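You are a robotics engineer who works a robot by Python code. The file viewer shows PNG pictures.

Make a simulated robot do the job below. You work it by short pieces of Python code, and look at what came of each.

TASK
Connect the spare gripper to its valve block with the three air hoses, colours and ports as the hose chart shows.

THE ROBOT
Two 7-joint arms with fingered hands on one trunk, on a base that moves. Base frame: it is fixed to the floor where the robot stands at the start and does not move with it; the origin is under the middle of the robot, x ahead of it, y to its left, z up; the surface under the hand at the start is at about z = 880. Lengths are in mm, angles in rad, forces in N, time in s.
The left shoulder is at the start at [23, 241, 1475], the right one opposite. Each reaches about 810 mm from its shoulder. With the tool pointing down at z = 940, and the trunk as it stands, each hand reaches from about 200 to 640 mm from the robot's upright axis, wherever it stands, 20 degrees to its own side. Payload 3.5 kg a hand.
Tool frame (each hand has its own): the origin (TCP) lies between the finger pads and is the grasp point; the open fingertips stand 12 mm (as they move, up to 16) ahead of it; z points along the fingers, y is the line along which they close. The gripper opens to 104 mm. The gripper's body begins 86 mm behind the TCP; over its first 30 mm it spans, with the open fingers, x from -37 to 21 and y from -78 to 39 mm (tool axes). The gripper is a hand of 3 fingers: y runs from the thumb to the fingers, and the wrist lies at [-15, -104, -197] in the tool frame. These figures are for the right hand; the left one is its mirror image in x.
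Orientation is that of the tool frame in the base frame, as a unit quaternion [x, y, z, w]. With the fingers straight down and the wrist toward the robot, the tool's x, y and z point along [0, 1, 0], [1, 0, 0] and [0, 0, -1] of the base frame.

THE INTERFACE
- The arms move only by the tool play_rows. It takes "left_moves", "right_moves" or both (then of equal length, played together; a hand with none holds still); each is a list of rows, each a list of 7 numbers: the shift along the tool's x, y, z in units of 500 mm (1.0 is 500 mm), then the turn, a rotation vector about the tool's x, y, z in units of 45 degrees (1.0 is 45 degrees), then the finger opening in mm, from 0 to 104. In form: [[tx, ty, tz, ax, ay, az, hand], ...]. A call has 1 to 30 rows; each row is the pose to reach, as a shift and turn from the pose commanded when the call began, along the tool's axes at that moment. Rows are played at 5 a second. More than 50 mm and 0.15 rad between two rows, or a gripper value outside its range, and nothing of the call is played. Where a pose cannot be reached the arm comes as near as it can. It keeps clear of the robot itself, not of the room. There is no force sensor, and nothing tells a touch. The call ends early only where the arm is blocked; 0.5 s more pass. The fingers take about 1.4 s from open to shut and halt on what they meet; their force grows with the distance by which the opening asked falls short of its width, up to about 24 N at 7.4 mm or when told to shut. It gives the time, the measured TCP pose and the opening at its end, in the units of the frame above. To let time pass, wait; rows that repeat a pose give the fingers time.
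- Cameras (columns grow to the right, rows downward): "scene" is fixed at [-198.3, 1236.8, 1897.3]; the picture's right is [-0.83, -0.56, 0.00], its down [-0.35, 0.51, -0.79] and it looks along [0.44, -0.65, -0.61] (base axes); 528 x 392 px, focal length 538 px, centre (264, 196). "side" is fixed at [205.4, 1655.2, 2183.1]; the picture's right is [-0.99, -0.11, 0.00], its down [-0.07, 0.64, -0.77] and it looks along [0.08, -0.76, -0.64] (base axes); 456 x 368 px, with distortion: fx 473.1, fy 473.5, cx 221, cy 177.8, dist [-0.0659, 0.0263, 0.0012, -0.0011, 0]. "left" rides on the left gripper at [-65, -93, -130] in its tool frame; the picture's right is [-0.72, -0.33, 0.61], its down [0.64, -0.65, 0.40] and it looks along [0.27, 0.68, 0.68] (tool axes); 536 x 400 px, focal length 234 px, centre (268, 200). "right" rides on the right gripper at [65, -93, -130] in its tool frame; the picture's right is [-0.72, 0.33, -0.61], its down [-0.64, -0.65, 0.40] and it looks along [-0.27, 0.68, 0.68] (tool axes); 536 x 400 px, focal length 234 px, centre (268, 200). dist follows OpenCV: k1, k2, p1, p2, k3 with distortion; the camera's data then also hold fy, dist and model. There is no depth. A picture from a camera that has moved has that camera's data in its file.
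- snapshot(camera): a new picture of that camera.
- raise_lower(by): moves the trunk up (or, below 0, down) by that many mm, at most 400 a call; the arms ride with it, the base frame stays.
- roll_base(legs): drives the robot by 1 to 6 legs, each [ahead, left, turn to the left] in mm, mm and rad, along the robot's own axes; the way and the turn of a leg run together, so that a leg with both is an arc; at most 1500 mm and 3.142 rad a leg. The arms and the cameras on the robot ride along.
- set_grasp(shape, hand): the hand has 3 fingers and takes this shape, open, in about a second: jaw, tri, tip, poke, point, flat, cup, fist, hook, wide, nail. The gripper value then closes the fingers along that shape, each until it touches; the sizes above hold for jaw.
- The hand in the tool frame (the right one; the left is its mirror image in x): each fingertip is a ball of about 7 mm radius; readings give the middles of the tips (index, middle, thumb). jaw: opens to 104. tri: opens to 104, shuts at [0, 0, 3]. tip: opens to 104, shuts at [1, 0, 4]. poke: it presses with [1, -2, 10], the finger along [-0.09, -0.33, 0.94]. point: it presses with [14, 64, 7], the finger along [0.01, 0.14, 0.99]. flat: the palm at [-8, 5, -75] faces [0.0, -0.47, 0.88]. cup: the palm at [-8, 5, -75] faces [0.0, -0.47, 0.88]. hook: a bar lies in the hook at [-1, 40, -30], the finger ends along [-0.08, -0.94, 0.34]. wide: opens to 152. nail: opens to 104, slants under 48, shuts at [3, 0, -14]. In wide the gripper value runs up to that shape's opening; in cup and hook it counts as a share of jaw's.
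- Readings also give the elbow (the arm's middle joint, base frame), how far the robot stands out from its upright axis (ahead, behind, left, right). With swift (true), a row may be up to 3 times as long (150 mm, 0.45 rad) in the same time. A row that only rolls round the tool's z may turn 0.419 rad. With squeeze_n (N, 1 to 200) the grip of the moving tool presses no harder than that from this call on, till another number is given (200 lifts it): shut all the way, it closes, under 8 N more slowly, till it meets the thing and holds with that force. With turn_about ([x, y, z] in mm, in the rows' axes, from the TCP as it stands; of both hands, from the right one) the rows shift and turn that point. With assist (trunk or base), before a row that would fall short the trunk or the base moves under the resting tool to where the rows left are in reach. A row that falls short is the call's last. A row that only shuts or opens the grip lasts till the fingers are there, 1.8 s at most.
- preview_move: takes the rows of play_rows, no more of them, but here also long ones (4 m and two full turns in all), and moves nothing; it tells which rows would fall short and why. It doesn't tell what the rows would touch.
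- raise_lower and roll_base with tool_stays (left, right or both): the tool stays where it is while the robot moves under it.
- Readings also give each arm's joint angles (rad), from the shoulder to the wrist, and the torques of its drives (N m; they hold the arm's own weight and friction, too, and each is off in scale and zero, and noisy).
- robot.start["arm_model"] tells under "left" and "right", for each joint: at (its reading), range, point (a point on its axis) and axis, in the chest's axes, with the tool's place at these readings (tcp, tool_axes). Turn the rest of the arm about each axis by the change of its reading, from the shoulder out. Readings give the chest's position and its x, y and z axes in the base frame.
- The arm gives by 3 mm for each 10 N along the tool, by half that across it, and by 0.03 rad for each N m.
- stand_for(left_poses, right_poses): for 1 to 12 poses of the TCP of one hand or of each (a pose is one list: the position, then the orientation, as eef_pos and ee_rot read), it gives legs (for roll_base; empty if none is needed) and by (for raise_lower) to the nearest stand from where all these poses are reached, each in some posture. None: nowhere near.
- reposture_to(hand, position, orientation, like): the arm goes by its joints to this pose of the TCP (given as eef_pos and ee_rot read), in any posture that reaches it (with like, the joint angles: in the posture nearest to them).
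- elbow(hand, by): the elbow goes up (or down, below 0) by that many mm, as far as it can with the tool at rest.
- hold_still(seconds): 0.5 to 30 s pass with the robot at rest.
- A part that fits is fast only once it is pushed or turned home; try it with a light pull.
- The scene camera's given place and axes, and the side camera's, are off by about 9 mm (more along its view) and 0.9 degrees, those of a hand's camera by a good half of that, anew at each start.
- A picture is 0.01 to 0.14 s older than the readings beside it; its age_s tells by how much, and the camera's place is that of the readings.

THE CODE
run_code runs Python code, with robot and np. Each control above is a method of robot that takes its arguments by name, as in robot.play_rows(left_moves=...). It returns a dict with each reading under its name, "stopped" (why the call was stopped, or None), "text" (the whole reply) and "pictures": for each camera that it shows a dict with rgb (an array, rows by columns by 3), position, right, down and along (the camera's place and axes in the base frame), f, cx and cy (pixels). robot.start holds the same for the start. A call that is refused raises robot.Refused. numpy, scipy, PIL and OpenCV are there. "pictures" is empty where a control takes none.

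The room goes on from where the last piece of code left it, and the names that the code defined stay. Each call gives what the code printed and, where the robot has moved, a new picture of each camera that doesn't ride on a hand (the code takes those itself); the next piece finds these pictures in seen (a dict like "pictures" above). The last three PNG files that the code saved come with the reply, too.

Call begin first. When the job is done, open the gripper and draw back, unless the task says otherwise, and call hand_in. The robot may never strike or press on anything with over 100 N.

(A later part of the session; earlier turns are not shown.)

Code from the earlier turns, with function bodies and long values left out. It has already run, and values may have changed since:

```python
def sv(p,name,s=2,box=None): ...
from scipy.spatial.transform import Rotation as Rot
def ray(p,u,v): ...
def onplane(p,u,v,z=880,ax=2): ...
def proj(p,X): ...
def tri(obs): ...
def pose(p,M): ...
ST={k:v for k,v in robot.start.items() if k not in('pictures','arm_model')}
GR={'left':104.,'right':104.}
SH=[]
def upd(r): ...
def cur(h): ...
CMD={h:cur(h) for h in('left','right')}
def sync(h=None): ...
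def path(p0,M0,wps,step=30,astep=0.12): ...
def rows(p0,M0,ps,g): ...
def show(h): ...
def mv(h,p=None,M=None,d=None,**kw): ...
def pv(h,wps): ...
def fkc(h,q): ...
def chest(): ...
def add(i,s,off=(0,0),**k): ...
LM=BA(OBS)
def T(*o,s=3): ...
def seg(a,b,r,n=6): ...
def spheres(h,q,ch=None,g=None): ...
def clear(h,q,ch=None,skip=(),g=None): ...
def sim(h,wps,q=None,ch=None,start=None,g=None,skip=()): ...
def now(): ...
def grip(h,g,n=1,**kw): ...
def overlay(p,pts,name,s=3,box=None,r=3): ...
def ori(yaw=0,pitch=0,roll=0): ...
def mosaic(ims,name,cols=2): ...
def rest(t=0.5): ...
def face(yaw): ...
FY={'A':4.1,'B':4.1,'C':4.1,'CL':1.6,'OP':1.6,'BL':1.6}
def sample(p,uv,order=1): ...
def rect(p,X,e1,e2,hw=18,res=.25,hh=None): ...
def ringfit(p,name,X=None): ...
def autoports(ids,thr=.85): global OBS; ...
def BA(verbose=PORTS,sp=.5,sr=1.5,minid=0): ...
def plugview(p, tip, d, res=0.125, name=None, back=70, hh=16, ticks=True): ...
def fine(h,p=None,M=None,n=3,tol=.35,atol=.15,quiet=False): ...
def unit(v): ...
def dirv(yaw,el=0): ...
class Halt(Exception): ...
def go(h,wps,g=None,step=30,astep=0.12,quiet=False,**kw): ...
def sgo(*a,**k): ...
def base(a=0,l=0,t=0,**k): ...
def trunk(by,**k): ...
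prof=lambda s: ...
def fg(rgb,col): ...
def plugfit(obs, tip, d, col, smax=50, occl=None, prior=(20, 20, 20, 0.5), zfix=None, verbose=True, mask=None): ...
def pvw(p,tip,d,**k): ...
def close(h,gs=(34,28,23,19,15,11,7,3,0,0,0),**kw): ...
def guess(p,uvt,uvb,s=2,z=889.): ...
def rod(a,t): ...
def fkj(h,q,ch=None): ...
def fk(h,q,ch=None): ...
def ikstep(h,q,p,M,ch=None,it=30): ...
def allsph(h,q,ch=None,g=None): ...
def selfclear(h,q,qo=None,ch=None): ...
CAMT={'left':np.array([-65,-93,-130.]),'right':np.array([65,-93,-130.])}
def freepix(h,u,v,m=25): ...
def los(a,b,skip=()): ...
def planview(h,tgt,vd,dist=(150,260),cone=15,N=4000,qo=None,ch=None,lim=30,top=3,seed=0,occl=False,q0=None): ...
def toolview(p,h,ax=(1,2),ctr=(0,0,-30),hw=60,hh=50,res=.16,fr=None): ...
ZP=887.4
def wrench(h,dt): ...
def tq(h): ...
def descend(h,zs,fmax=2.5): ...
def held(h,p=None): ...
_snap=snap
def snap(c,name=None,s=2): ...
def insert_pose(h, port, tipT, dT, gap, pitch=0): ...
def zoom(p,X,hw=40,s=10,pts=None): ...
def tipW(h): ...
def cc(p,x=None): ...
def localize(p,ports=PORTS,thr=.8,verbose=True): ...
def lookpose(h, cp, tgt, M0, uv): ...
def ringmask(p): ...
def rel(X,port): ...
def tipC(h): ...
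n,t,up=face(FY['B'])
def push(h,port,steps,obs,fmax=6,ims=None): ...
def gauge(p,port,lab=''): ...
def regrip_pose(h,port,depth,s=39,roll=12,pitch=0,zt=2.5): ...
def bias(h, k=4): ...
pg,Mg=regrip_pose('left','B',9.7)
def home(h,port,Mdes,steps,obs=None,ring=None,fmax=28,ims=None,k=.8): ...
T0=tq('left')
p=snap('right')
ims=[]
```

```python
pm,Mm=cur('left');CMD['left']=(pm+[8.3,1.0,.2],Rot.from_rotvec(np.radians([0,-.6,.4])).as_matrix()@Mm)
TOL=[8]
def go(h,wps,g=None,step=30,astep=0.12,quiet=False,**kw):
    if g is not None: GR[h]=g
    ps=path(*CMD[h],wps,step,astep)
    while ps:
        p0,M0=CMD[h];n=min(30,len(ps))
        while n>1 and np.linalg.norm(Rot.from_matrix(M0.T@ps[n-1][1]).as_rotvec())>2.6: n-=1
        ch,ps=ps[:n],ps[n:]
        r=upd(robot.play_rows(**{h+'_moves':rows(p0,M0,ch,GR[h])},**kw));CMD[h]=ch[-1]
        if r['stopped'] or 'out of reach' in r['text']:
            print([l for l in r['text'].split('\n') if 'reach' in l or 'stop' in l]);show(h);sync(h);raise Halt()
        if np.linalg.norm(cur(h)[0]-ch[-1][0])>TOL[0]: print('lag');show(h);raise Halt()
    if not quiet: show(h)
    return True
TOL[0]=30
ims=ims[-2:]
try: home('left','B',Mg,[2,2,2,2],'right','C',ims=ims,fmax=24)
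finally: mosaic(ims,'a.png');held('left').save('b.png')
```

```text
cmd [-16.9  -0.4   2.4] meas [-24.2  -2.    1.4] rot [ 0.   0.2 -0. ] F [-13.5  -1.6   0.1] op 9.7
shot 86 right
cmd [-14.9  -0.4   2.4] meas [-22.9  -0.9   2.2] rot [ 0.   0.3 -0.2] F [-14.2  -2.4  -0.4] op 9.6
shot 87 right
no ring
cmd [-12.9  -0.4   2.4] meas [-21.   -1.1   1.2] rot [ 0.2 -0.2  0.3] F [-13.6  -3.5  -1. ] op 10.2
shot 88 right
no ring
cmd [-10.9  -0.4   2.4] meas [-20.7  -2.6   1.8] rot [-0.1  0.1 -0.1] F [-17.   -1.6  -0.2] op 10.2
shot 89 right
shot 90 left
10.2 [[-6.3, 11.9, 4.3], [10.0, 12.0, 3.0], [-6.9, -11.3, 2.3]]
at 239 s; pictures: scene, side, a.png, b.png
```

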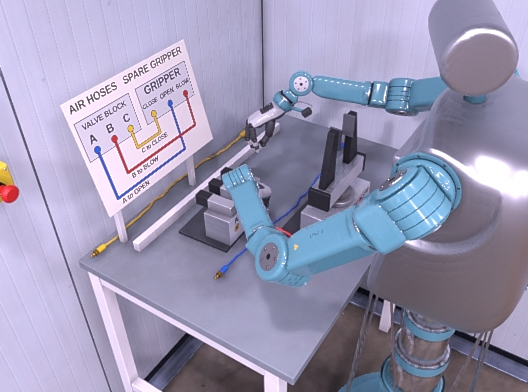

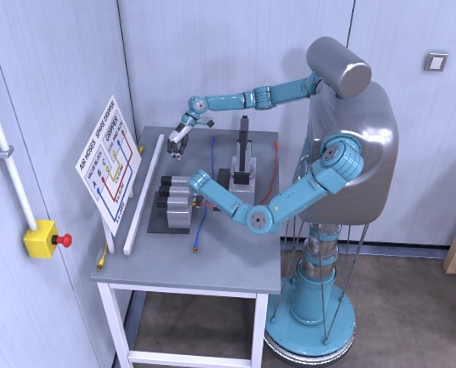

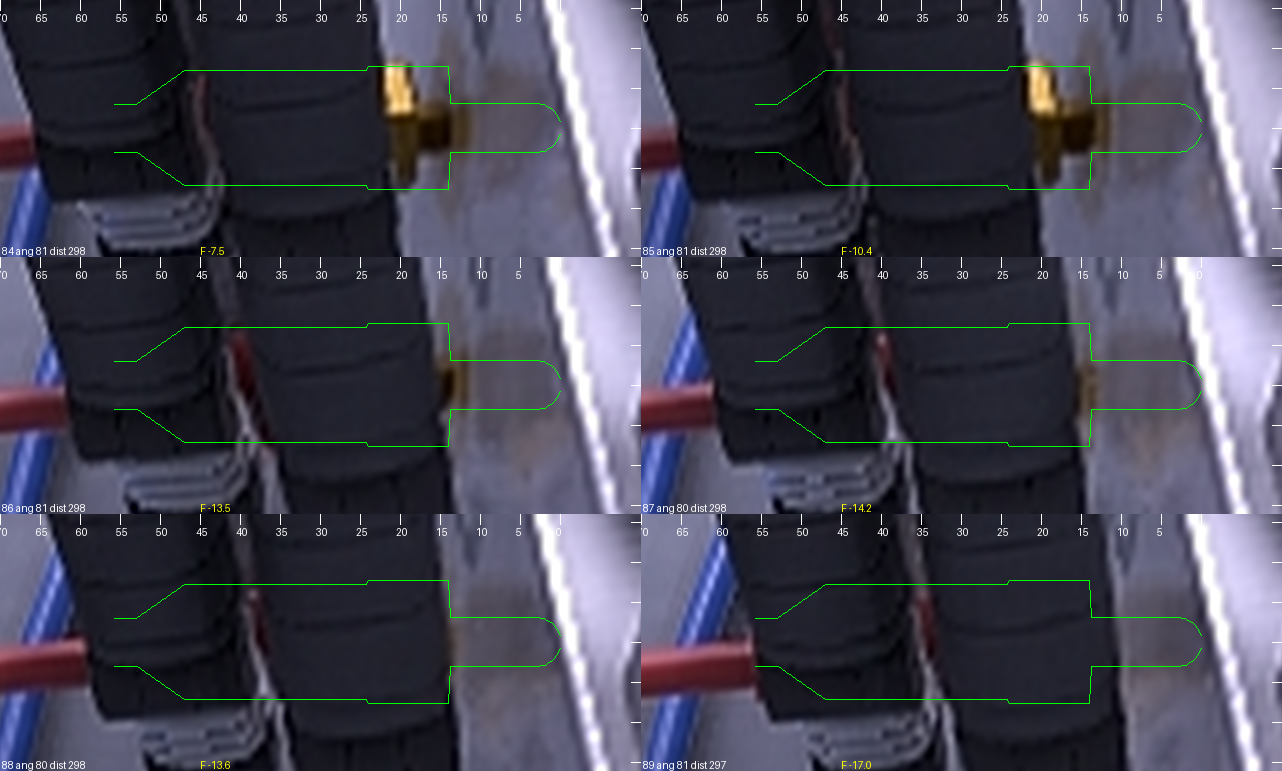

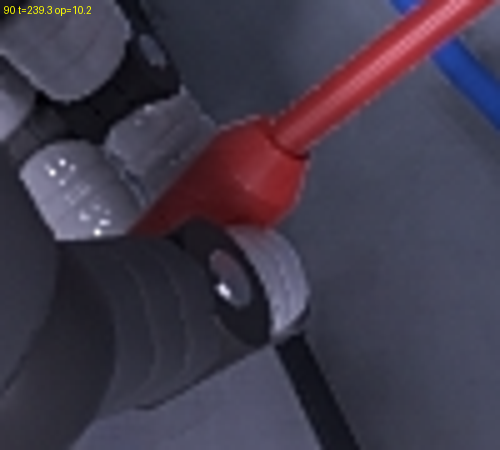

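```python
home('left','B',Mg,[-4,-4,-3]);grip('left',28,n=4);mv('left',pg-14*n,Mg,step=5);rest()
p=snap('right');localize(p,'AC',thr=.6);po=snap('left');mosaic([gauge(SH[69],'B'),gauge(p,'B')],'a.png')
```

```text
cmd [-14.9  -0.4   2.4] meas [-20.8  -2.4   1.9] rot [ 0.1 -0.2  0.2] F [-8.8 -3.8 -0.8] op 10.2
cmd [-18.9  -0.4   2.4] meas [-22.4  -2.3   3.1] rot [-0.  -0.5  0.4] F [-3.3 -3.3 -0.8] op 10.1
cmd [-21.9  -0.4   2.4] meas [-22.3  -1.1   3.4] rot [-0.  -0.5  0.4] F [-0.5 -1.9  0.1] op 10.1
left opening 26.2 [[-6.6, 21.1, 4.8], [10.9, 21.1, 4.2], [-0.9, -22.4, 3.1]]
left t 244.4 pos [430.2 329.6 933.1] err [ 0.4 -0.   0.7] rot err deg [ 0.  -0.1  0.1] open 26.2 elbow [177.7, 605.1, 1117.9] q [0.69, 0.26, -0.84, 1.4, 0.96, -1.1, -0.89]
shot 91 right
91 [('A', np.float64(0.96)), ('C', np.float64(0.97))] fix [-0.2 -0.4  0.6  0.5 -0.7 -2.5] res [-0.3  0.4  0.3 -0.4]
shot 92 left
at 245 s; pictures: scene, side, a.png
```

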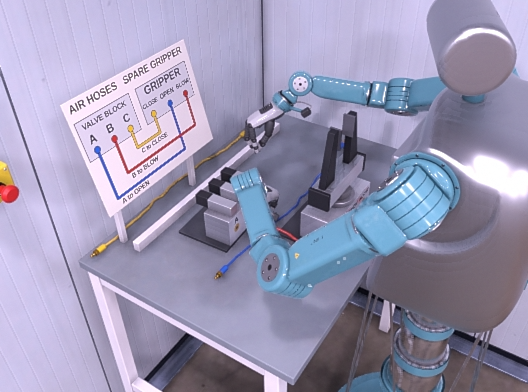

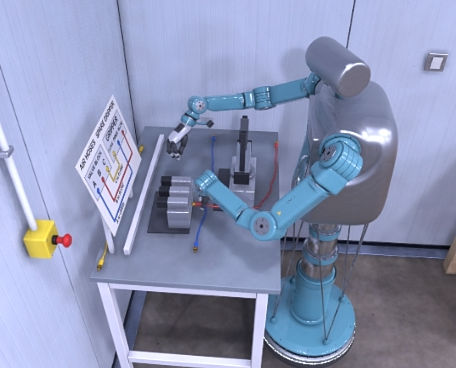

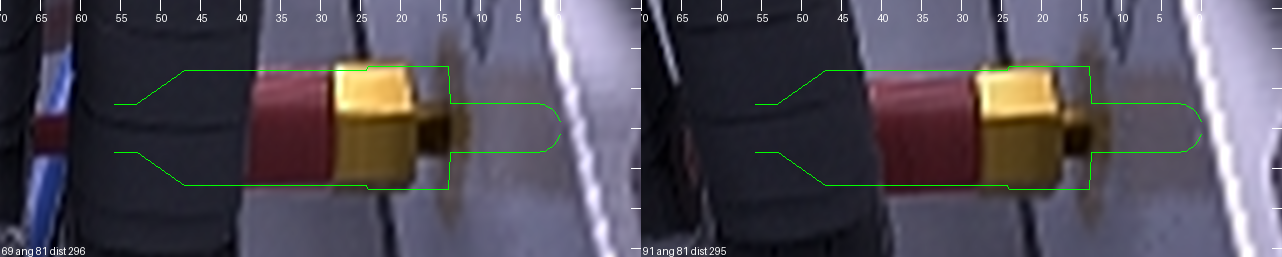

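```python
pg,Mg=regrip_pose('left','B',10.4,s=41)
mv('left',pg,Mg,step=5);rest();T0=tq('left')
grip('left',0,squeeze_n=22);rest();print('F',wrench('left',tq('left')-T0))
home('left','B',Mg,[3,3,2])
def status(h,port,lab=''):
    n,t,up=face(FY[port]);F=wrench(h,tq(h)-T0);print(lab,'cmd',rel(CMD[h][0],port),'meas',rel(cur(h)[0],port),'F',np.array([F@n,F@t,F@up]),'op',ST[h+'_opening'],'thumb',ST[h+'_fingertips'][2]);return F@n
def twist(h,port,angs,adv=0):
    n,t,up=face(FY[port]);p0,M0=CMD[h];w=[]
    for k,a in enumerate(angs):
        Rr=rod(n,np.radians(a));w.append((LM[port]+Rr@(p0-LM[port])+n*adv*(k+1)/len(angs),Rr@M0))
    go(h,w,quiet=True,astep=.05)
ims=[]
def look(obs,port,ring,lab=''):
    rest();p=_snap(obs);localize(p,ring,thr=.6,verbose=False);ims.append(gauge(p,port,lab));return p
look('right','B','C')
for k in range(3):
    twist('left','B',[7,-7,0]);status('left','B');look('right','B','C')
mosaic(ims,'a.png');held('left').save('b.png')
```

```text
left t 246.0 pos [442.1 330.2 933.8] err [-0.4 -0.3  1.4] rot err deg [ 0.  -0.1  0.1] open 26.2 elbow [182.1, 601.7, 1127.4] q [0.72, 0.24, -0.83, 1.34, 0.99, -1.09, -0.93]
left opening 7.2 [[-13.1, 6.9, 4.3], [10.9, 10.9, 3.0], [0.0, -12.6, 2.9]]
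F [-8.3 -2.7 -2.2]
cmd [-28.1  -0.4   2.4] meas [-35.6  -2.4   3.7] rot [-0.1  0.4 -0.3] F [-10.9  -4.4  -3. ] op 4.0
cmd [-25.1  -0.4   2.4] meas [-35.8  -3.1   2.5] rot [-0.2  0.  -0.2] F [-16.3  -3.   -2.3] op 4.0
cmd [-23.1  -0.4   2.4] meas [-29.3  -1.2   3.9] rot [-0.2 -0.1 -0.2] F [-12.4  -3.7  -1.6] op 3.8
shot 93 right
 cmd [-23.1  -0.4   2.4] meas [-27.3  -1.9   3.4] F [-8.8 -2.3 -0.3] op 3.8 thumb [0.8, -12.9, 3.3]
shot 94 right
 cmd [-23.1  -0.4   2.4] meas [-27.6  -1.9   3.1] F [-9.4  0.2  0.6] op 4.7 thumb [2.7, -12.9, 3.0]
shot 95 right
 cmd [-23.1  -0.4   2.4] meas [-27.6  -1.7   3.4] F [-8.5 -1.4 -0.6] op 4.7 thumb [2.7, -12.9, 3.0]
shot 96 right
shot 97 left
4.7 [[-2.9, 10.0, 6.2], [10.1, 10.6, 4.6], [2.7, -12.9, 3.0]]
at 261 s; pictures: scene, side, a.png, b.png
```

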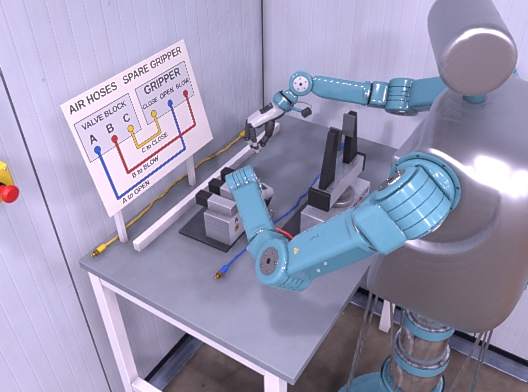

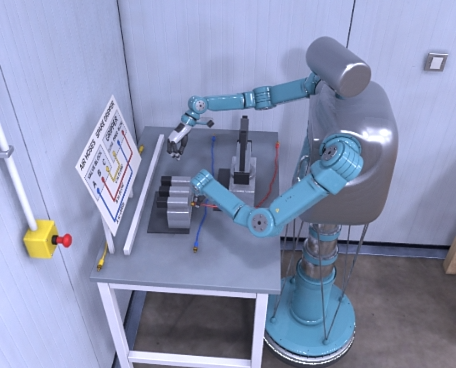

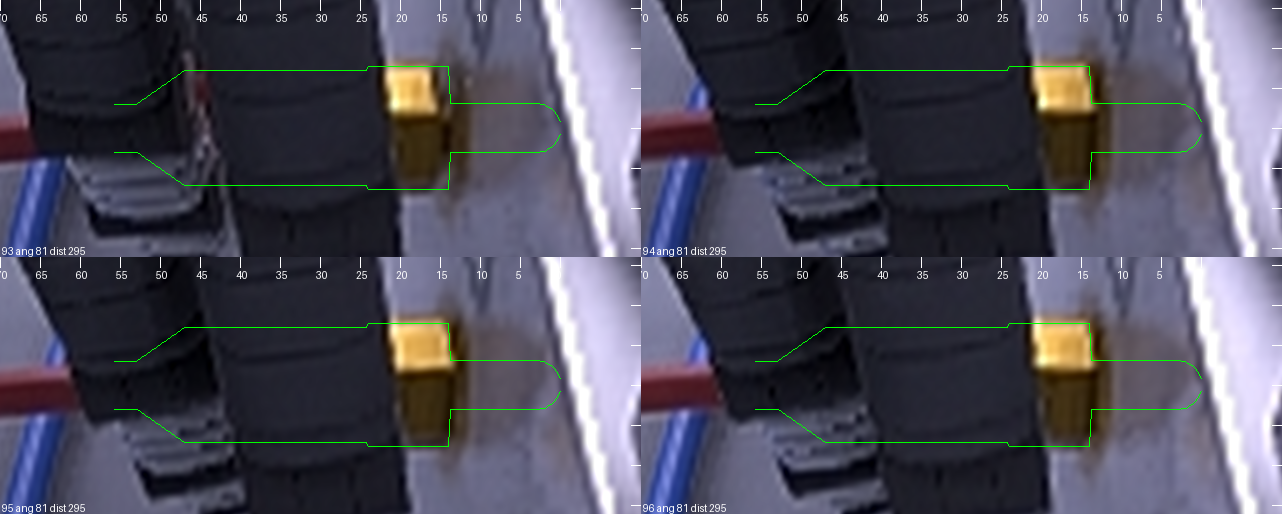

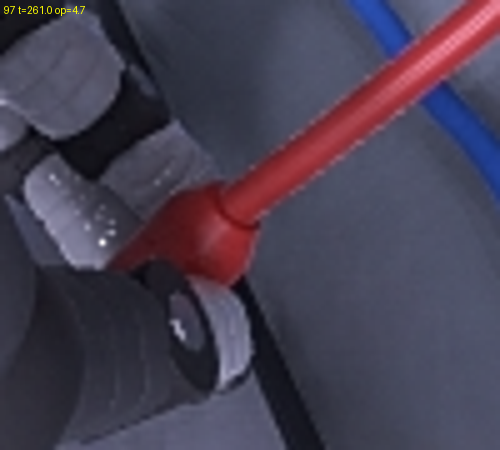

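```python
ims=[]
for s in (-4,-3,-3,-2,-2):
    home('left','B',Mg,[s]);F=wrench('left',tq('left')-T0)@n
    look('right','B','C','F %.1f'%F)
    if F>7:break
mosaic(ims,'a.png')
```

```text
cmd [-27.1  -0.4   2.4] meas [-27.6  -0.7   3.2] rot [-0.1 -0.4  0.1] F [-1.9 -1.6 -0.2] op 4.7
shot 98 right
cmd [-30.1  -0.4   2.4] meas [-28.2  -0.7   3.1] rot [ 0.2 -0.4  0.3] F [1.3 0.  1.9] op 4.7
shot 99 right
cmd [-33.1  -0.4   2.4] meas [-31.7   0.3   3.3] rot [ 0.   0.4 -0. ] F [2.5 1.5 1.5] op 4.7
shot 100 right
cmd [-35.1  -0.4   2.4] meas [-33.6  -0.3   2.7] rot [-0.3  0.3 -0.2] F [ 3.1 -1.3 -0.3] op 2.0
shot 101 right
cmd [-37.1  -0.4   2.4] meas [-34.8   0.4   3.2] rot [-0.1 -0.4 -0.2] F [ 4.6 -1.3  0.6] op 0.3
shot 102 right
at 268 s; pictures: scene, side, a.png
```

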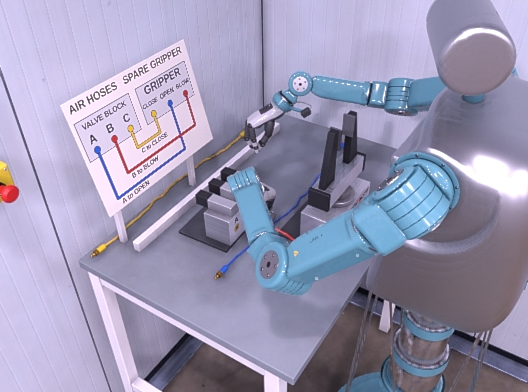

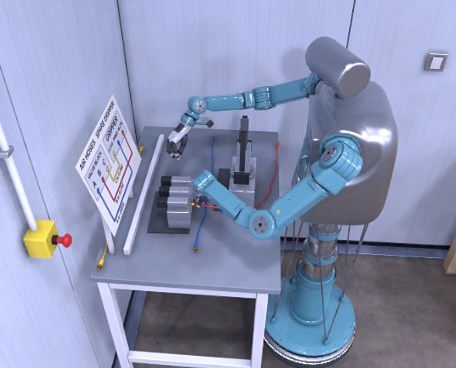

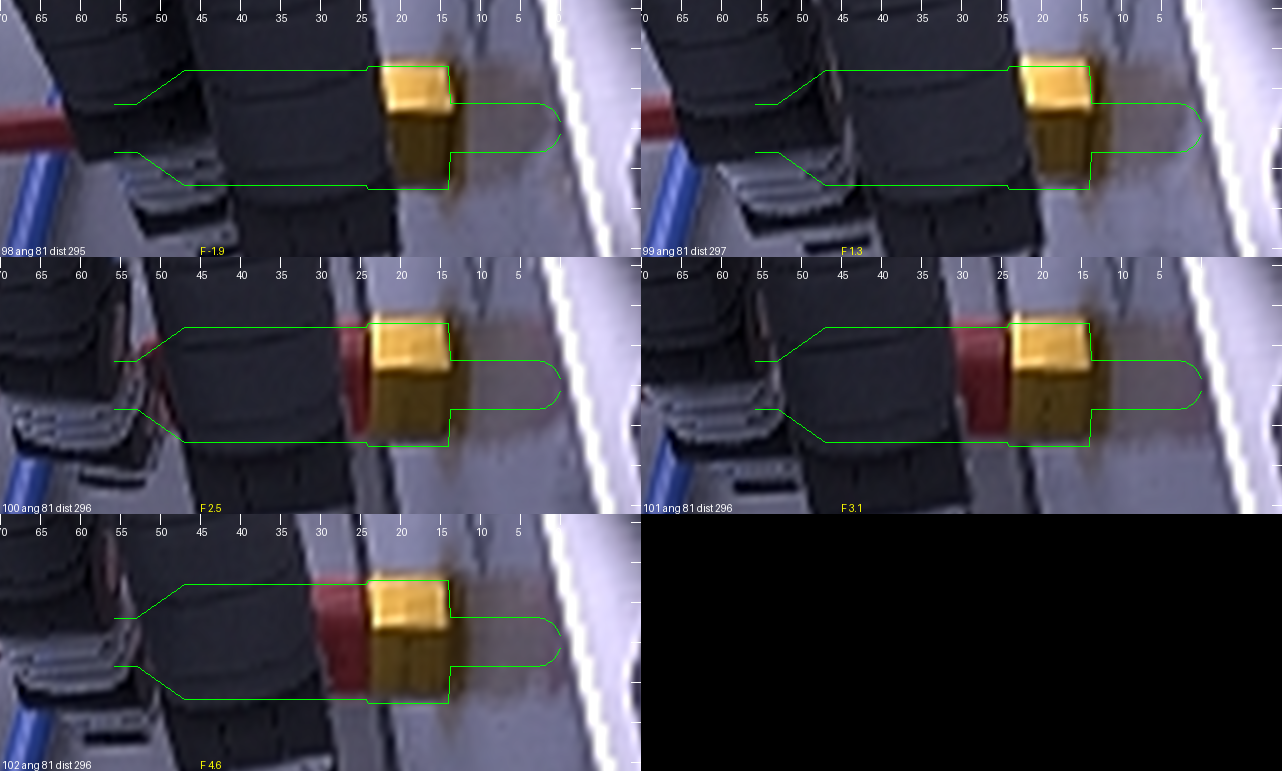

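```python
TOL[0]=8
grip('left',30,n=4);mv('left',d=[0,0,30],step=8);sgo('left',[([400,400,1040],ori(-70,0,10))],n=8,lim=8)
p=snap('right');localize(p,'AC');gauge(p,'B').save('b.png')
sgo('left',[([360,520,1060],ori(-40,0,0))],n=8)
sgo('right',[([560,90,1060],ori(45,-15,0)),([470,-40,1100],ori(20,-15,0)),([370,-70,1100],ori(10,-10,0))],n=4)
base(-200)
p=snap('right','a.png')
```

```text
left opening 28.6 [[-6.0, 22.5, 3.7], [11.0, 22.1, 4.2], [-0.6, -23.5, 3.8]]
left t 270.5 pos [436.7 329.1 963.1] err [ 0.2 -1.   0.7] rot err deg [ 0.1 -0.  -0.3] open 28.6 elbow [187.9, 607.6, 1127.5] q [0.74, 0.27, -0.83, 1.44, 0.99, -1.16, -0.86]
left t 272.1 pos [ 401.3  401.  1041. ] err [1.3 1.  1. ] rot err deg [ 0.1  0.  -0.2] open 28.6 elbow [164.6, 675.9, 1134.0] q [0.67, 0.49, -0.69, 1.91, 0.92, -1.36, -0.41]
  clear [(59, 'fing', 'valves'), (71, 'fing', 'vbody'), (82, 'thumb', 'valves'), (88, 'thumb', 'vbody')]
shot 103 right
103 [('A', np.float64(0.96)), ('C', np.float64(0.96))] fix [-0.4 -0.1  0.2 -0.2 -1.  -1.5] res [-0.2  0.2  0.1 -0.2]
left t 273.7 pos [ 359.9  520.5 1060.7] err [-0.1  0.5  0.7] rot err deg [-0.   0.1 -0.2] open 28.6 elbow [86.2, 756.3, 1147.3] q [0.41, 0.78, -0.37, 2.17, 0.95, -1.4, 0.05]
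  clear [(135, 'fing', 'vbody'), (139, 'fing', 'valves'), (167, 'fing', 'table'), (167, 'thumb', 'table')]
right t 278.8 pos [ 369.8  -67.9 1102.2] err [-0.2  2.1  2.2] rot err deg [-0.1  0.1  0.2] open 0.0 elbow [3.2, -229.6, 1368.2] q [0.24, 1.68, -0.51, 2.19, 0.87, -0.56, 0.82]
  clear [(60, 'upper', 'wallR'), (66, 'fore', 'wallR'), (111, 'cam', 'gfing'), (138, 'fing', 'grail')]
left [ 158.1  519.8 1061.9] elbow [-115.8, 754.0, 1147.3] [(166, 'fing', 'table'), (166, 'thumb', 'table'), (214, 'fing', 'grail')]
right [ 168.   -67.9 1102.4] elbow [-197.3, -229.4, 1367.9] [(58, 'upper', 'wallR'), (64, 'fore', 'wallR'), (151, 'fing', 'grail')]
base [-250.9, 310.2, -0.002] chest [-239.2, 309.6, 1345.7] out [470.0, 240.0, 522.0, 609.0]
shot 104 right
at 281 s; pictures: scene, side, b.png, a.png
```

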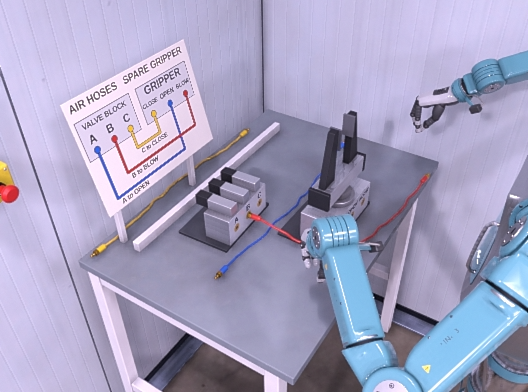

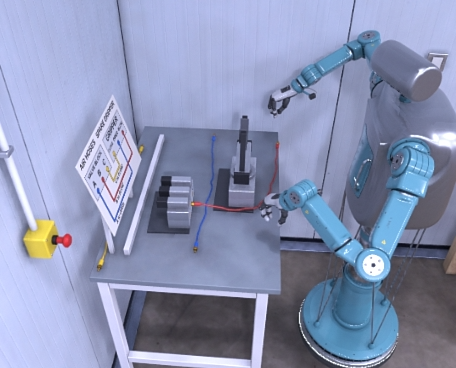

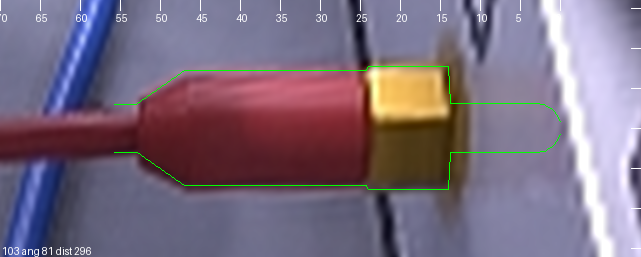

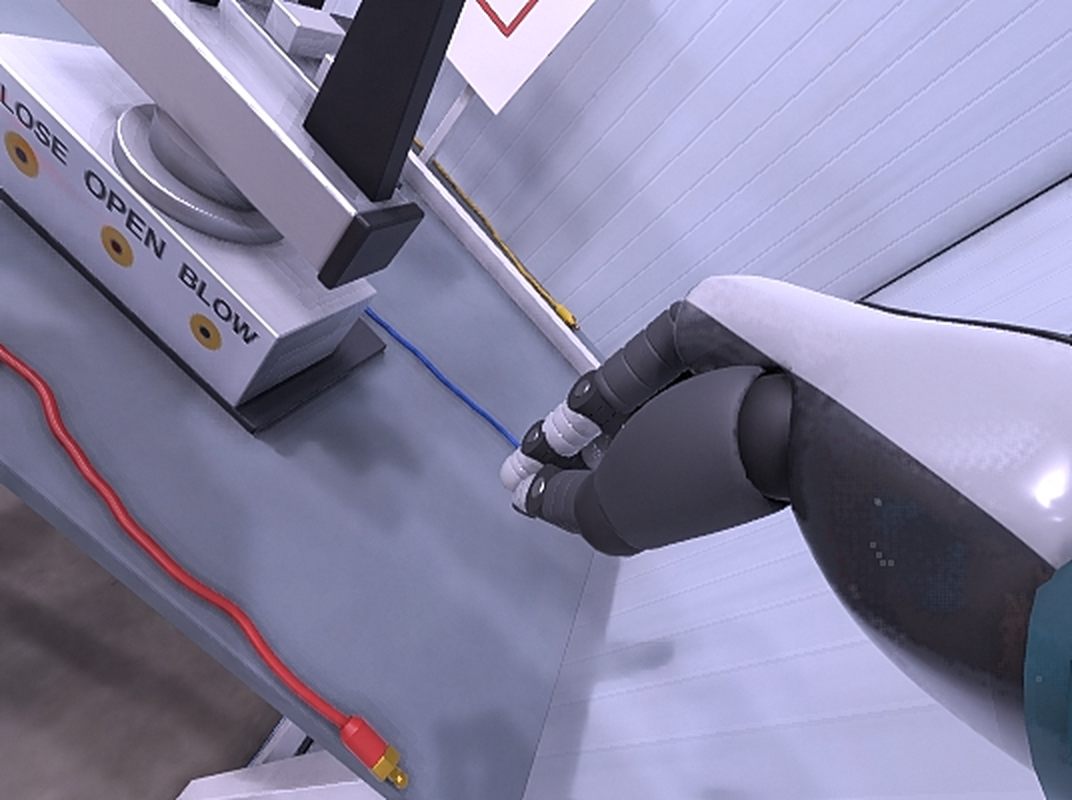

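```python
t0,d0=guess(SH[104],(404,783),(346,721),z=ZP)
grip('right',34,n=3)
w=[([t0[0]+15,t0[1]-5,945],ori(0,0,0))];sim('right',w);sgo('right',w,n=4);rest();p=snap('right','a.png')
tip,d=plugfit([(p,None),(SH[104],None)],t0,d0,'red',zfix=ZP)
mosaic([pvw(p,tip,d),pvw(SH[104],tip,d)],'b.png')
print('edge',onplane(cc(SH[104]),100/2,535/2,880),onplane(cc(SH[104]),380/2,780/2,880))
```

```text
[ 144.3 -175.5  887.4] [ 148.  -123.5  887.4] 52.18274708824371
right opening 32.5 [[6.6, 24.4, 3.6], [-11.1, 23.7, 3.6], [0.2, -25.2, 2.6]]
sim right ikerr 0.0 q [0.16, 1.4, -0.64, 1.67, 1.0, -0.47, 0.47] elbow [-187.7 -225.  1279.1] [(50, 'fing', 'table'), (50, 'thumb', 'table'), (57, 'upper', 'wallR'), (63, 'fore', 'wallR'), (102, 'wrist', 'wallR')]
right t 285.4 pos [ 160.8 -180.5  944.9] err [ 1.5  0.  -0.1] rot err deg [0.  0.3 0. ] open 32.5 elbow [-188.9, -223.2, 1275.4] q [0.17, 1.39, -0.64, 1.66, 1.03, -0.48, 0.43]
  clear [(49, 'fing', 'table'), (49, 'thumb', 'table'), (66, 'upper', 'wallR'), (72, 'fore', 'wallR')]
shot 105 right
tip [145.31, -177.58, 887.41] dir [-0.059, -0.998, -0.0] yaw -93.4 el -0.0 rms 0.145
edge [138.9  47.9 880. ] [ 139.8 -164.   880. ]
at 286 s; pictures: scene, side, a.png, b.png
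```

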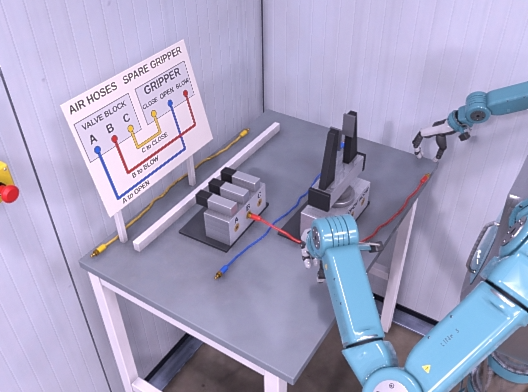

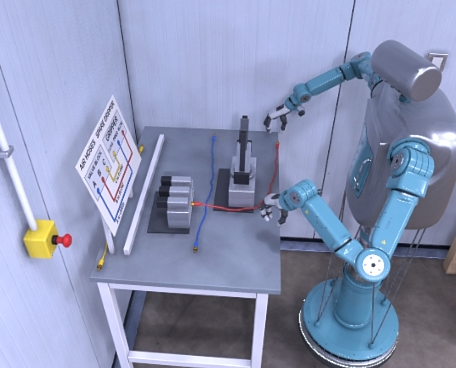

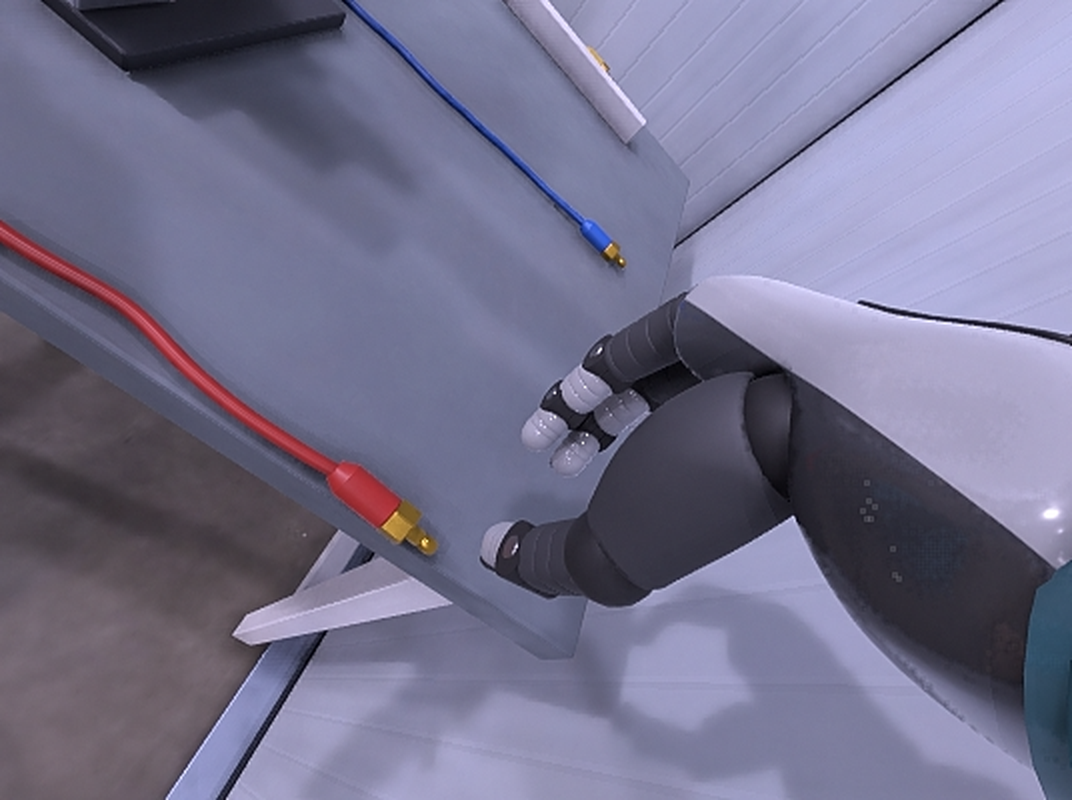

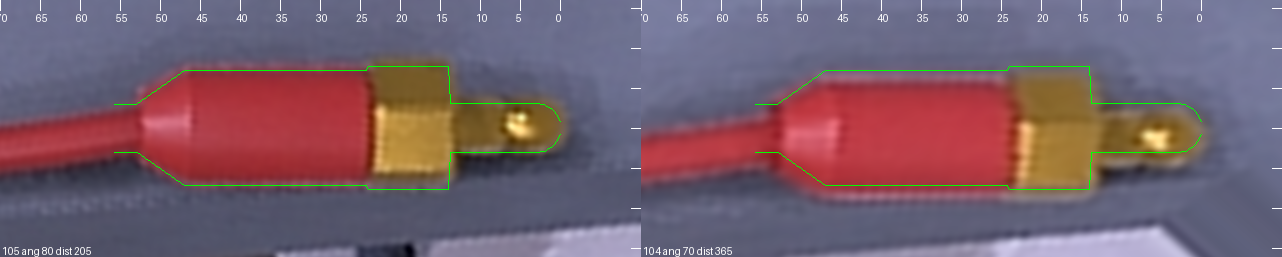

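```python
def graspM(h,d,pitch=-2,roll=0):
    sg=1 if h=='left' else -1
    return ori(np.degrees(np.arctan2(d[1],d[0]))-90*sg,pitch,roll*sg)
Mg=graspM('right',d,-6);G=tip-38*d;print(G,Mg[:,1])
sgo('right',[([G[0],G[1],925],Mg),([G[0],G[1],905],Mg)],n=4,step=10);bias('right');mv('right',[G[0],G[1],898],step=5)
descend('right',[894,892,891,890,889,888,887],fmax=2)
held('right').save('a.png')
```

```text
[ 147.5 -139.6  887.4] [ 1.  -0.1  0.1]
right t 288.1 pos [ 150.2 -140.4  904.9] err [ 2.7 -0.8 -0.1] rot err deg [ 0.  -0.2  0.1] open 32.5 elbow [-207.5, -213.5, 1234.8] q [-0.08, 1.25, -0.48, 1.76, 0.39, -0.46, 0.96]
  clear [(8, 'thumb', 'table'), (13, 'fing', 'table'), (77, 'upper', 'wallR'), (83, 'fore', 'wallR')]
bias [ 1.1 -1.1 -0.5] [0.6 0.3 0.7]
right t 291.3 pos [ 147.5 -139.4  898.6] err [-0.   0.2  0.6] rot err deg [ 0.  -0.2  0. ] open 32.5 elbow [-209.4, -210.3, 1229.1] q [-0.09, 1.23, -0.48, 1.75, 0.37, -0.46, 0.96]
894 [147.3, -138.3, 892.5] F [-0. -0. -0.]
892 [147.3, -139.1, 892.6] F [ 0.5  0.4 -0.5]
891 [147.1, -139.6, 891.0] F [ 1.2  0.  -1.3]
890 [147.9, -139.0, 890.5] F [0.3 0.1 0.7]
889 [148.2, -139.1, 890.2] F [ 0.6 -0.   1.4]
888 [147.6, -138.4, 888.8] F [ 3.2 -0.9  0.9]
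887 [148.1, -138.3, 888.9] F [2.2 0.4 2.4]
shot 106 right
33.3 [[6.2, 24.1, 4.0], [-11.1, 23.7, 3.6], [0.2, -25.2, 2.6]]
at 295 s; pictures: scene, side, a.png
```

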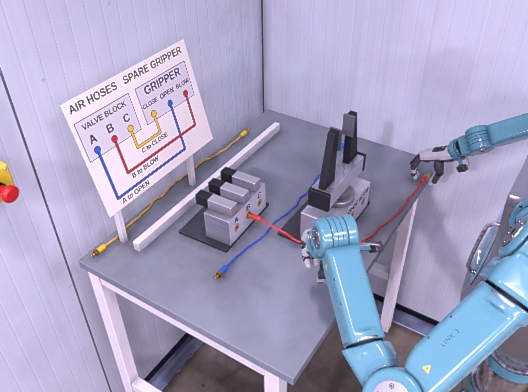

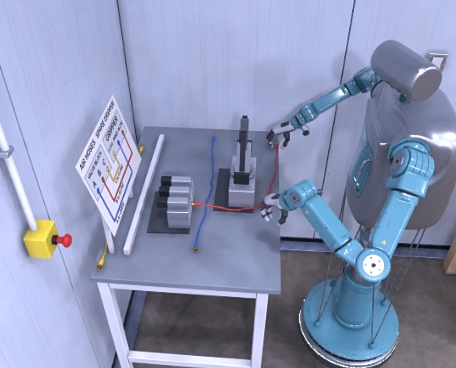

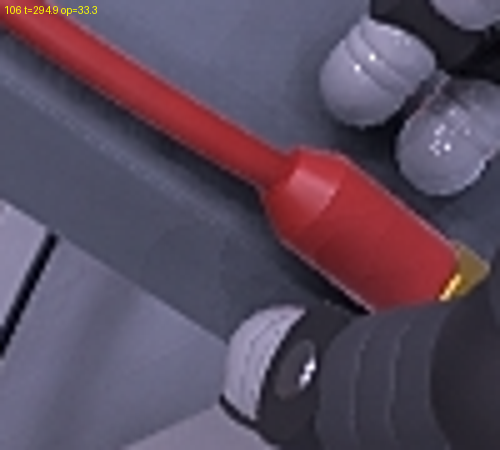

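```python
mv('right',d=[0,0,1.],quiet=True)
grip('right',24,n=2,squeeze_n=9);grip('right',0,squeeze_n=9);rest();ims=[held('right')]
mv('right',d=[2,0,10],step=4,quiet=True);ims.append(held('right'))
if ST['right_opening']>6:
    mv('right',d=[35,5,10],step=8);rest(1);ims.append(held('right'))
mosaic(ims,'a.png',3)
```

```text
right opening 24.3 [[5.6, 18.8, 3.6], [-11.2, 19.6, 4.1], [0.0, -21.7, 2.6]]
right opening 8.7 [[5.6, 12.7, 5.5], [-11.8, 11.7, 3.7], [-0.4, -13.6, 3.0]]
shot 107 right
8.2 [[6.2, 11.0, 4.0], [-11.8, 11.7, 3.7], [-1.1, -13.1, 3.2]]
shot 108 right
7.9 [[6.2, 11.0, 4.0], [-11.8, 11.7, 3.7], [-0.1, -14.0, 3.3]]
right t 301.0 pos [ 186.  -133.4  908.8] err [1.5 1.2 0.8] rot err deg [ 0.2 -0.2 -0. ] open 7.9 elbow [-183.1, -202.3, 1215.1] q [0.12, 1.18, -0.58, 1.68, 0.52, -0.52, 0.8]
shot 109 right
7.9 [[6.2, 11.0, 4.0], [-11.8, 11.7, 3.7], [-0.1, -14.0, 3.3]]
at 302 s; pictures: scene, side, a.png
```

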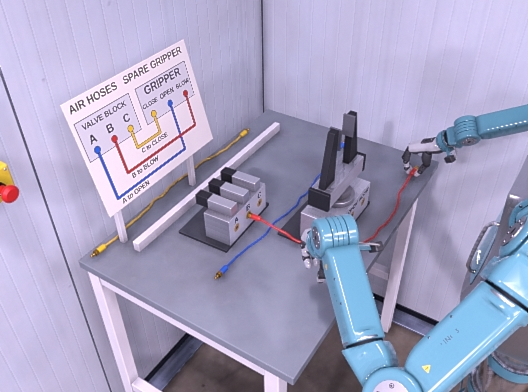

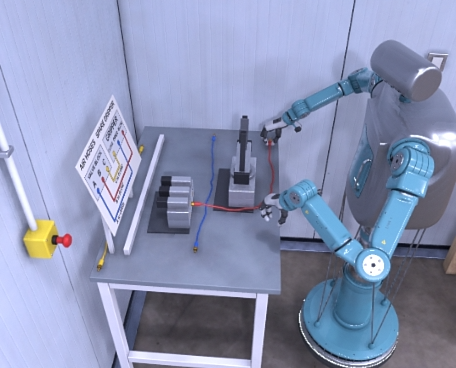

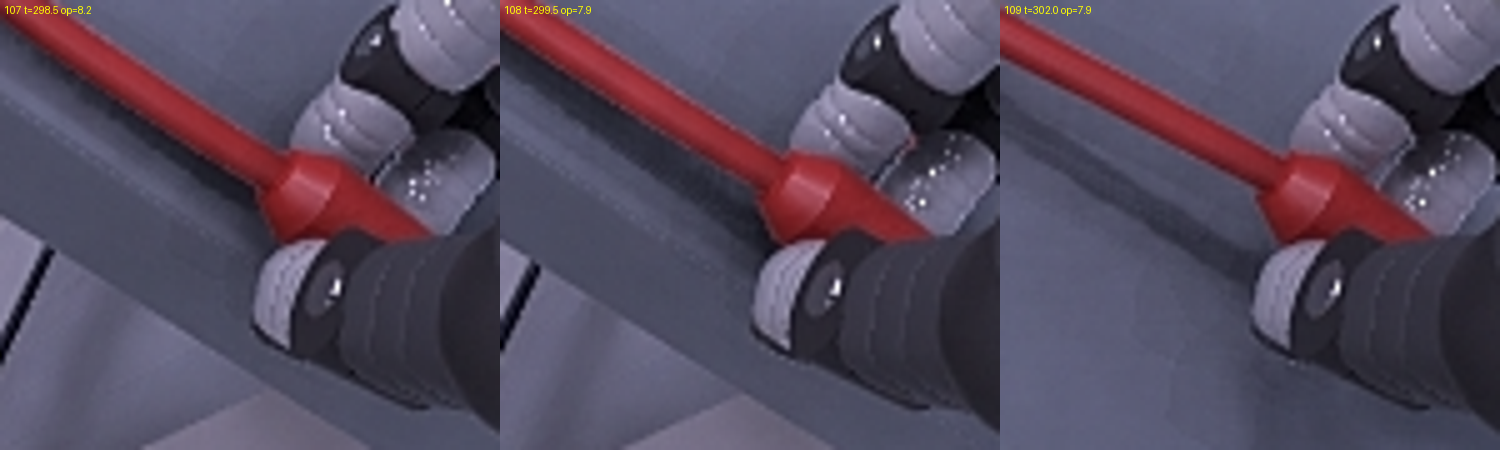

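```python
tipT,dT=np.array([-37,0,3.5]),np.array([-1.,0,0])
pI,MI=insert_pose('right','BL',tipT,dT,25)
w=[([190,-50,950],ori(45,-3,0)),([175,50,945],ori(80,0,0)),(pI,MI)]
sim('right',w);sgo('right',w,n=6,step=20,astep=.08,lim=15);held('right').save('a.png')
qn=ST['left_joint angles']
c1=planview('left',LM['BL']-[15,0,0],[-.3,.9,.25],dist=(130,260),cone=20,occl=True,N=8000,top=4)
c2=planview('left',LM['BL']-[15,0,0],[-.25,.55,.8],dist=(130,260),cone=20,occl=True,N=8000,top=4)
```

```text
sim right ikerr 0.0 q [0.82, 0.79, -1.08, 1.47, 1.66, -1.1, -1.2] elbow [ -47.8 -126.2 1190.5] [(17, 'thumb', 'table'), (18, 'fing', 'table'), (32, 'wrist', 'grail'), (33, 'fing', 'gbody'), (44, 'palm', 'gbody')]
right t 308.2 pos [175.6 109.7 930.5] err [ 0.5  1.4 -2.4] rot err deg [-0.2 -0.   0. ] open 6.9 elbow [-47.6, -123.5, 1185.0] q [0.8, 0.78, -1.05, 1.47, 1.63, -1.12, -1.19]
  clear [(30, 'wrist', 'grail'), (37, 'fing', 'gbody'), (37, 'fing', 'table'), (37, 'thumb', 'table')]
shot 110 right
6.9 [[6.0, 10.5, 3.9], [-11.8, 11.7, 3.7], [-0.7, -14.3, 4.7]]
2 candidates
2.49 [ 191.4  175.6 1068. ] ((-138, -38, 62), (463, 301), 250, (40, 'thumb', 'grail'), (31, 50)) [0.6, 0.08, -0.73, 1.23, 2.05, -0.98, -2.33]
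2.83 [ 195.3  198.9 1033.4] ((-124, -58, 49), (405, 313), 259, (39, 'thumb', 'gbody'), (33, 27)) [0.48, 0.01, -0.55, 1.07, 2.14, -1.08, -2.27]
0 candidates
at 308 s; pictures: scene, side, a.png
```

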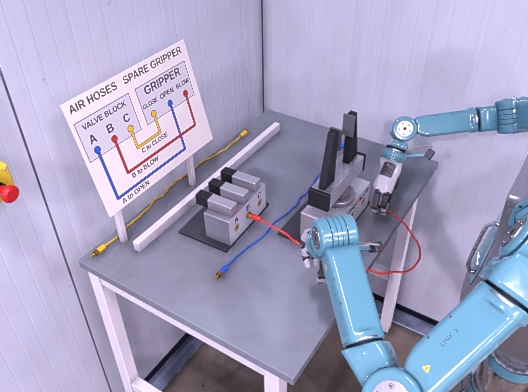

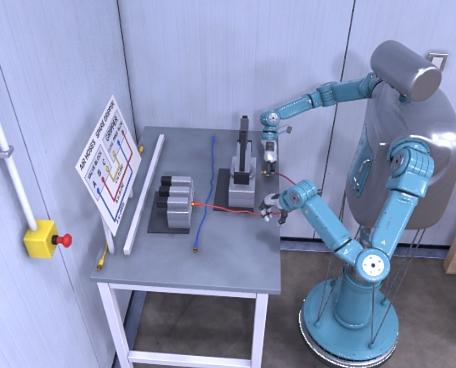

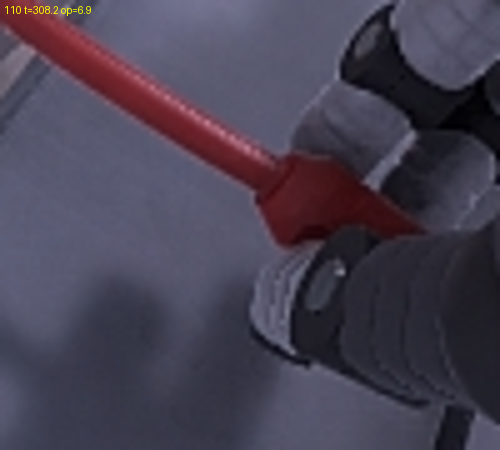

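```python
grip('left',0)
tg=LM['BL']-[12,0,0]
c1=planview('left',tg,[-.2,.95,.2],dist=(150,330),cone=25,occl=True,N=25000,top=6,lim=25,seed=1)
c2=planview('left',tg,[-.2,.6,.78],dist=(150,330),cone=20,occl=True,N=25000,top=6,lim=25,seed=2)
for c in c1+c2: print(c[0]+c[1]@CAMT['left']-LM['BL'])
```

```text
left opening 0.3 [[-5.8, 4.5, 3.8], [10.8, 2.2, 3.3], [0.1, -2.7, 2.3]]
93 candidates
2.18 [289.7 363.2 973.7] ((-43, -31, 4), (479, 52), 327, (54, 'fing', 'gbody'), (217, 89)) [0.41, 0.34, -0.62, 1.57, 0.68, -0.5, -0.28]
2.32 [275.9 355.8 949.5] ((-42, -45, 11), (482, 36), 305, (47, 'fing', 'gbody'), (203, 74)) [0.26, 0.3, -0.64, 1.49, 0.45, -0.05, -0.22]
2.5 [307.2 336.9 970.8] ((-62, -46, 22), (465, 51), 306, (27, 'fing', 'gbody'), (198, 128)) [0.73, 0.48, -1.26, 1.31, 1.06, 0.26, -0.46]
2.51 [243.6 357.8 934. ] ((-19, -8, -23), (481, 92), 320, (36, 'fing', 'table'), (206, 69)) [0.38, 0.24, -0.52, 1.56, 0.61, -0.9, 0.23]
2.57 [291.2 344.7 958.6] ((-48, -47, 7), (474, 77), 313, (35, 'fing', 'gbody'), (203, 130)) [0.67, 0.51, -1.23, 1.35, 1.15, 0.24, -0.4]
2.63 [238.  349.8 927.9] ((-27, -9, -16), (436, 64), 313, (31, 'fing', 'table'), (196, 72)) [0.42, 0.25, -0.59, 1.55, 0.61, -0.91, 0.12]
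66 candidates
2.35 [ 186.6  331.  1019.3] ((-3, 20, -6), (458, 78), 314, (36, 'fing', 'grail'), (169, 63)) [0.72, 0.09, -0.75, 1.67, 0.4, -1.82, 0.83]
2.37 [ 211.7  113.9 1127.3] ((-125, -7, 46), (486, 229), 290, (41, 'thumb', 'gfing'), (27, 76)) [1.03, 0.0, -1.06, 1.41, 1.27, -0.87, -1.38]
2.38 [190.6 327.2 994.7] ((-12, 15, -1), (433, 42), 292, (26, 'fing', 'grail'), (156, 61)) [0.7, 0.09, -0.82, 1.65, 0.34, -1.71, 0.67]
2.5 [ 124.   135.2 1112.4] ((-140, -6, 46), (469, 322), 314, (103, 'wrist', 'gfing'), (61, 80)) [0.92, 0.1, -1.07, 1.67, 1.35, -1.01, -1.49]
2.51 [ 200.7  140.6 1126.3] ((-125, -10, 52), (477, 224), 296, (52, 'thumb', 'gfing'), (50, 93)) [0.97, 0.15, -1.11, 1.6, 1.23, -0.73, -1.33]
2.51 [ 174.8  137.9 1102.6] ((-140, -12, 56), (486, 267), 273, (63, 'wrist', 'gfing'), (37, 82)) [0.88, 0.12, -1.03, 1.48, 1.62, -0.85, -1.9]
[-104.2  296.6  102.3]
[-129.7  279.5   36.2]
[-89.4 293.2  40.4]
[-102.3  275.1  135.8]
[-106.9  295.3   44.1]
[-111.9  268.5  126. ]
[-95.  171.7 249. ]
[-82.1 164.4 228. ]
[-113.2  167.7  216.4]
[-129.5  194.   216.7]
[-99.1 191.3 208.9]
[-82.5 199.6 173. ]
at 310 s; pictures: scene, side
```

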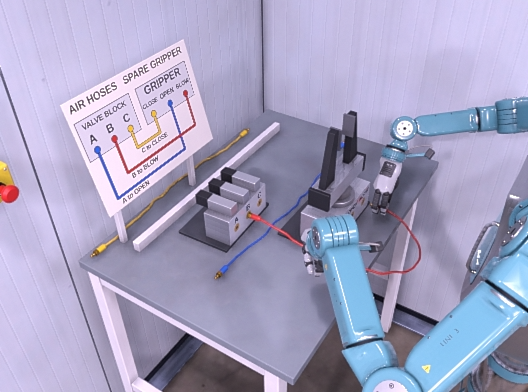

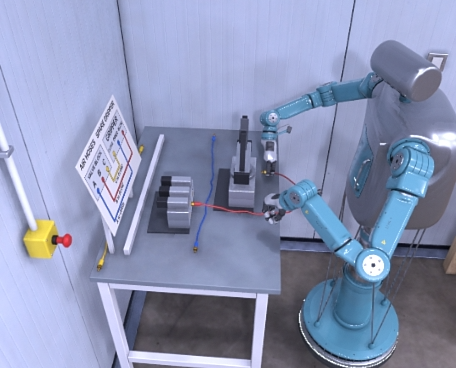

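```python
tg=LM['BL']-[20,0,0]
V1=lookpose('left',[190,400,1030],tg,ori(-50,-31,4),(455,70))
V2=lookpose('left',[175,300,1170],tg,ori(-15,15,0),(455,70))
print(V1[0],V2[0])
q=sim('left',[([280,430,1030],V1[1]),V1]);sim('left',[V2],q=q,start=V1)
```

```text
[327.5 319.2 964.2] [ 237.7  334.1 1012.9]
sim left ikerr 0.0 q [0.64, 0.15, -0.55, 1.11, 1.27, -0.67, -1.0] elbow [ -29.9  581.1 1109.5] [(10, 'fing', 'gbody'), (17, 'fing', 'grail'), (23, 'thumb', 'gbody'), (34, 'thumb', 'grail'), (37, 'palm', 'grail')]
sim left ikerr 0.0 q [0.79, 0.02, -0.66, 1.42, 0.44, -1.66, 0.39] elbow [   3.7  540.9 1139.2] [(11, 'fing', 'gbody'), (14, 'fing', 'grail'), (25, 'thumb', 'gbody'), (26, 'palm', 'grail'), (33, 'thumb', 'grail')]
at 310 s; pictures: none, as the robot has not moved
```

```python
V1=lookpose('left',[190,440,1040],tg,ori(-50,-31,4),(455,70))
V2=lookpose('left',[170,320,1185],tg,ori(-15,15,0),(455,70))
w=[([280,450,1040],V1[1]),V1]
q=sim('left',w);sim('left',[([270,370,1020],V2[1]),V2],q=q,start=V1)
sgo('left',w,n=5);rest();p1=snap('left');localize(p1,('CL','OP','BL'),thr=.65)
sgo('left',[([270,375,1020],V2[1]),V2],n=5);rest();p2=snap('left');localize(p2,('CL','OP','BL'),thr=.65)
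mosaic([zoom(p,LM['BL']-[20,0,0],pts={'BL':LM['BL'],'t':tipC('right')[0]}) for p in(p1,p2)],'b.png')
```

```text
sim left ikerr 0.0 q [0.62, 0.22, -0.5, 1.17, 1.34, -0.74, -1.04] elbow [ -35.5  604.9 1109.3] [(47, 'fing', 'gbody'), (54, 'fing', 'grail'), (61, 'thumb', 'gbody'), (68, 'thumb', 'grail'), (76, 'palm', 'grail')]
sim left ikerr 0.0 q [0.81, 0.11, -0.69, 1.51, 0.53, -1.67, 0.43] elbow [   7.1  567.1 1143.2] [(38, 'fing', 'grail'), (49, 'fing', 'gbody'), (53, 'palm', 'grail'), (62, 'thumb', 'gbody'), (65, 'thumb', 'grail')]
left t 314.4 pos [327.7 358.  973.4] err [ 1.2  0.9 -1.4] rot err deg [ 0.1 -0.  -0.1] open 0.3 elbow [-36.2, 604.7, 1109.2] q [0.62, 0.22, -0.49, 1.16, 1.35, -0.75, -1.06]
  clear [(50, 'fing', 'gbody'), (57, 'fing', 'grail'), (64, 'thumb', 'gbody'), (71, 'thumb', 'grail')]
shot 111 left
111 [('CL', np.float64(0.97)), ('OP', np.float64(0.96))] fix [ 0.2 -0.3  0.3 -0.1  1.7  1.8] res [-0.4 -0.3  0.5  0.4]
left t 318.8 pos [ 232.8  352.8 1026.9] err [-0.9  1.7 -0.8] rot err deg [ 0.1 -0.1  0.2] open 0.3 elbow [15.7, 587.2, 1154.9] q [0.87, 0.19, -0.8, 1.51, 0.64, -1.61, 0.52]
  clear [(39, 'fing', 'grail'), (54, 'palm', 'grail'), (61, 'fing', 'gbody'), (67, 'thumb', 'grail')]
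shot 112 left
112 [('CL', np.float64(0.84)), ('OP', np.float64(0.85)), ('BL', np.float64(0.8))] fix [ 0.1 -0.4  0.2  0.1 -0.5 -0.8] res [ 0.1 -0.1  0.1 -0.1 -0.2  0.1]
at 319 s; pictures: scene, side, b.png
```

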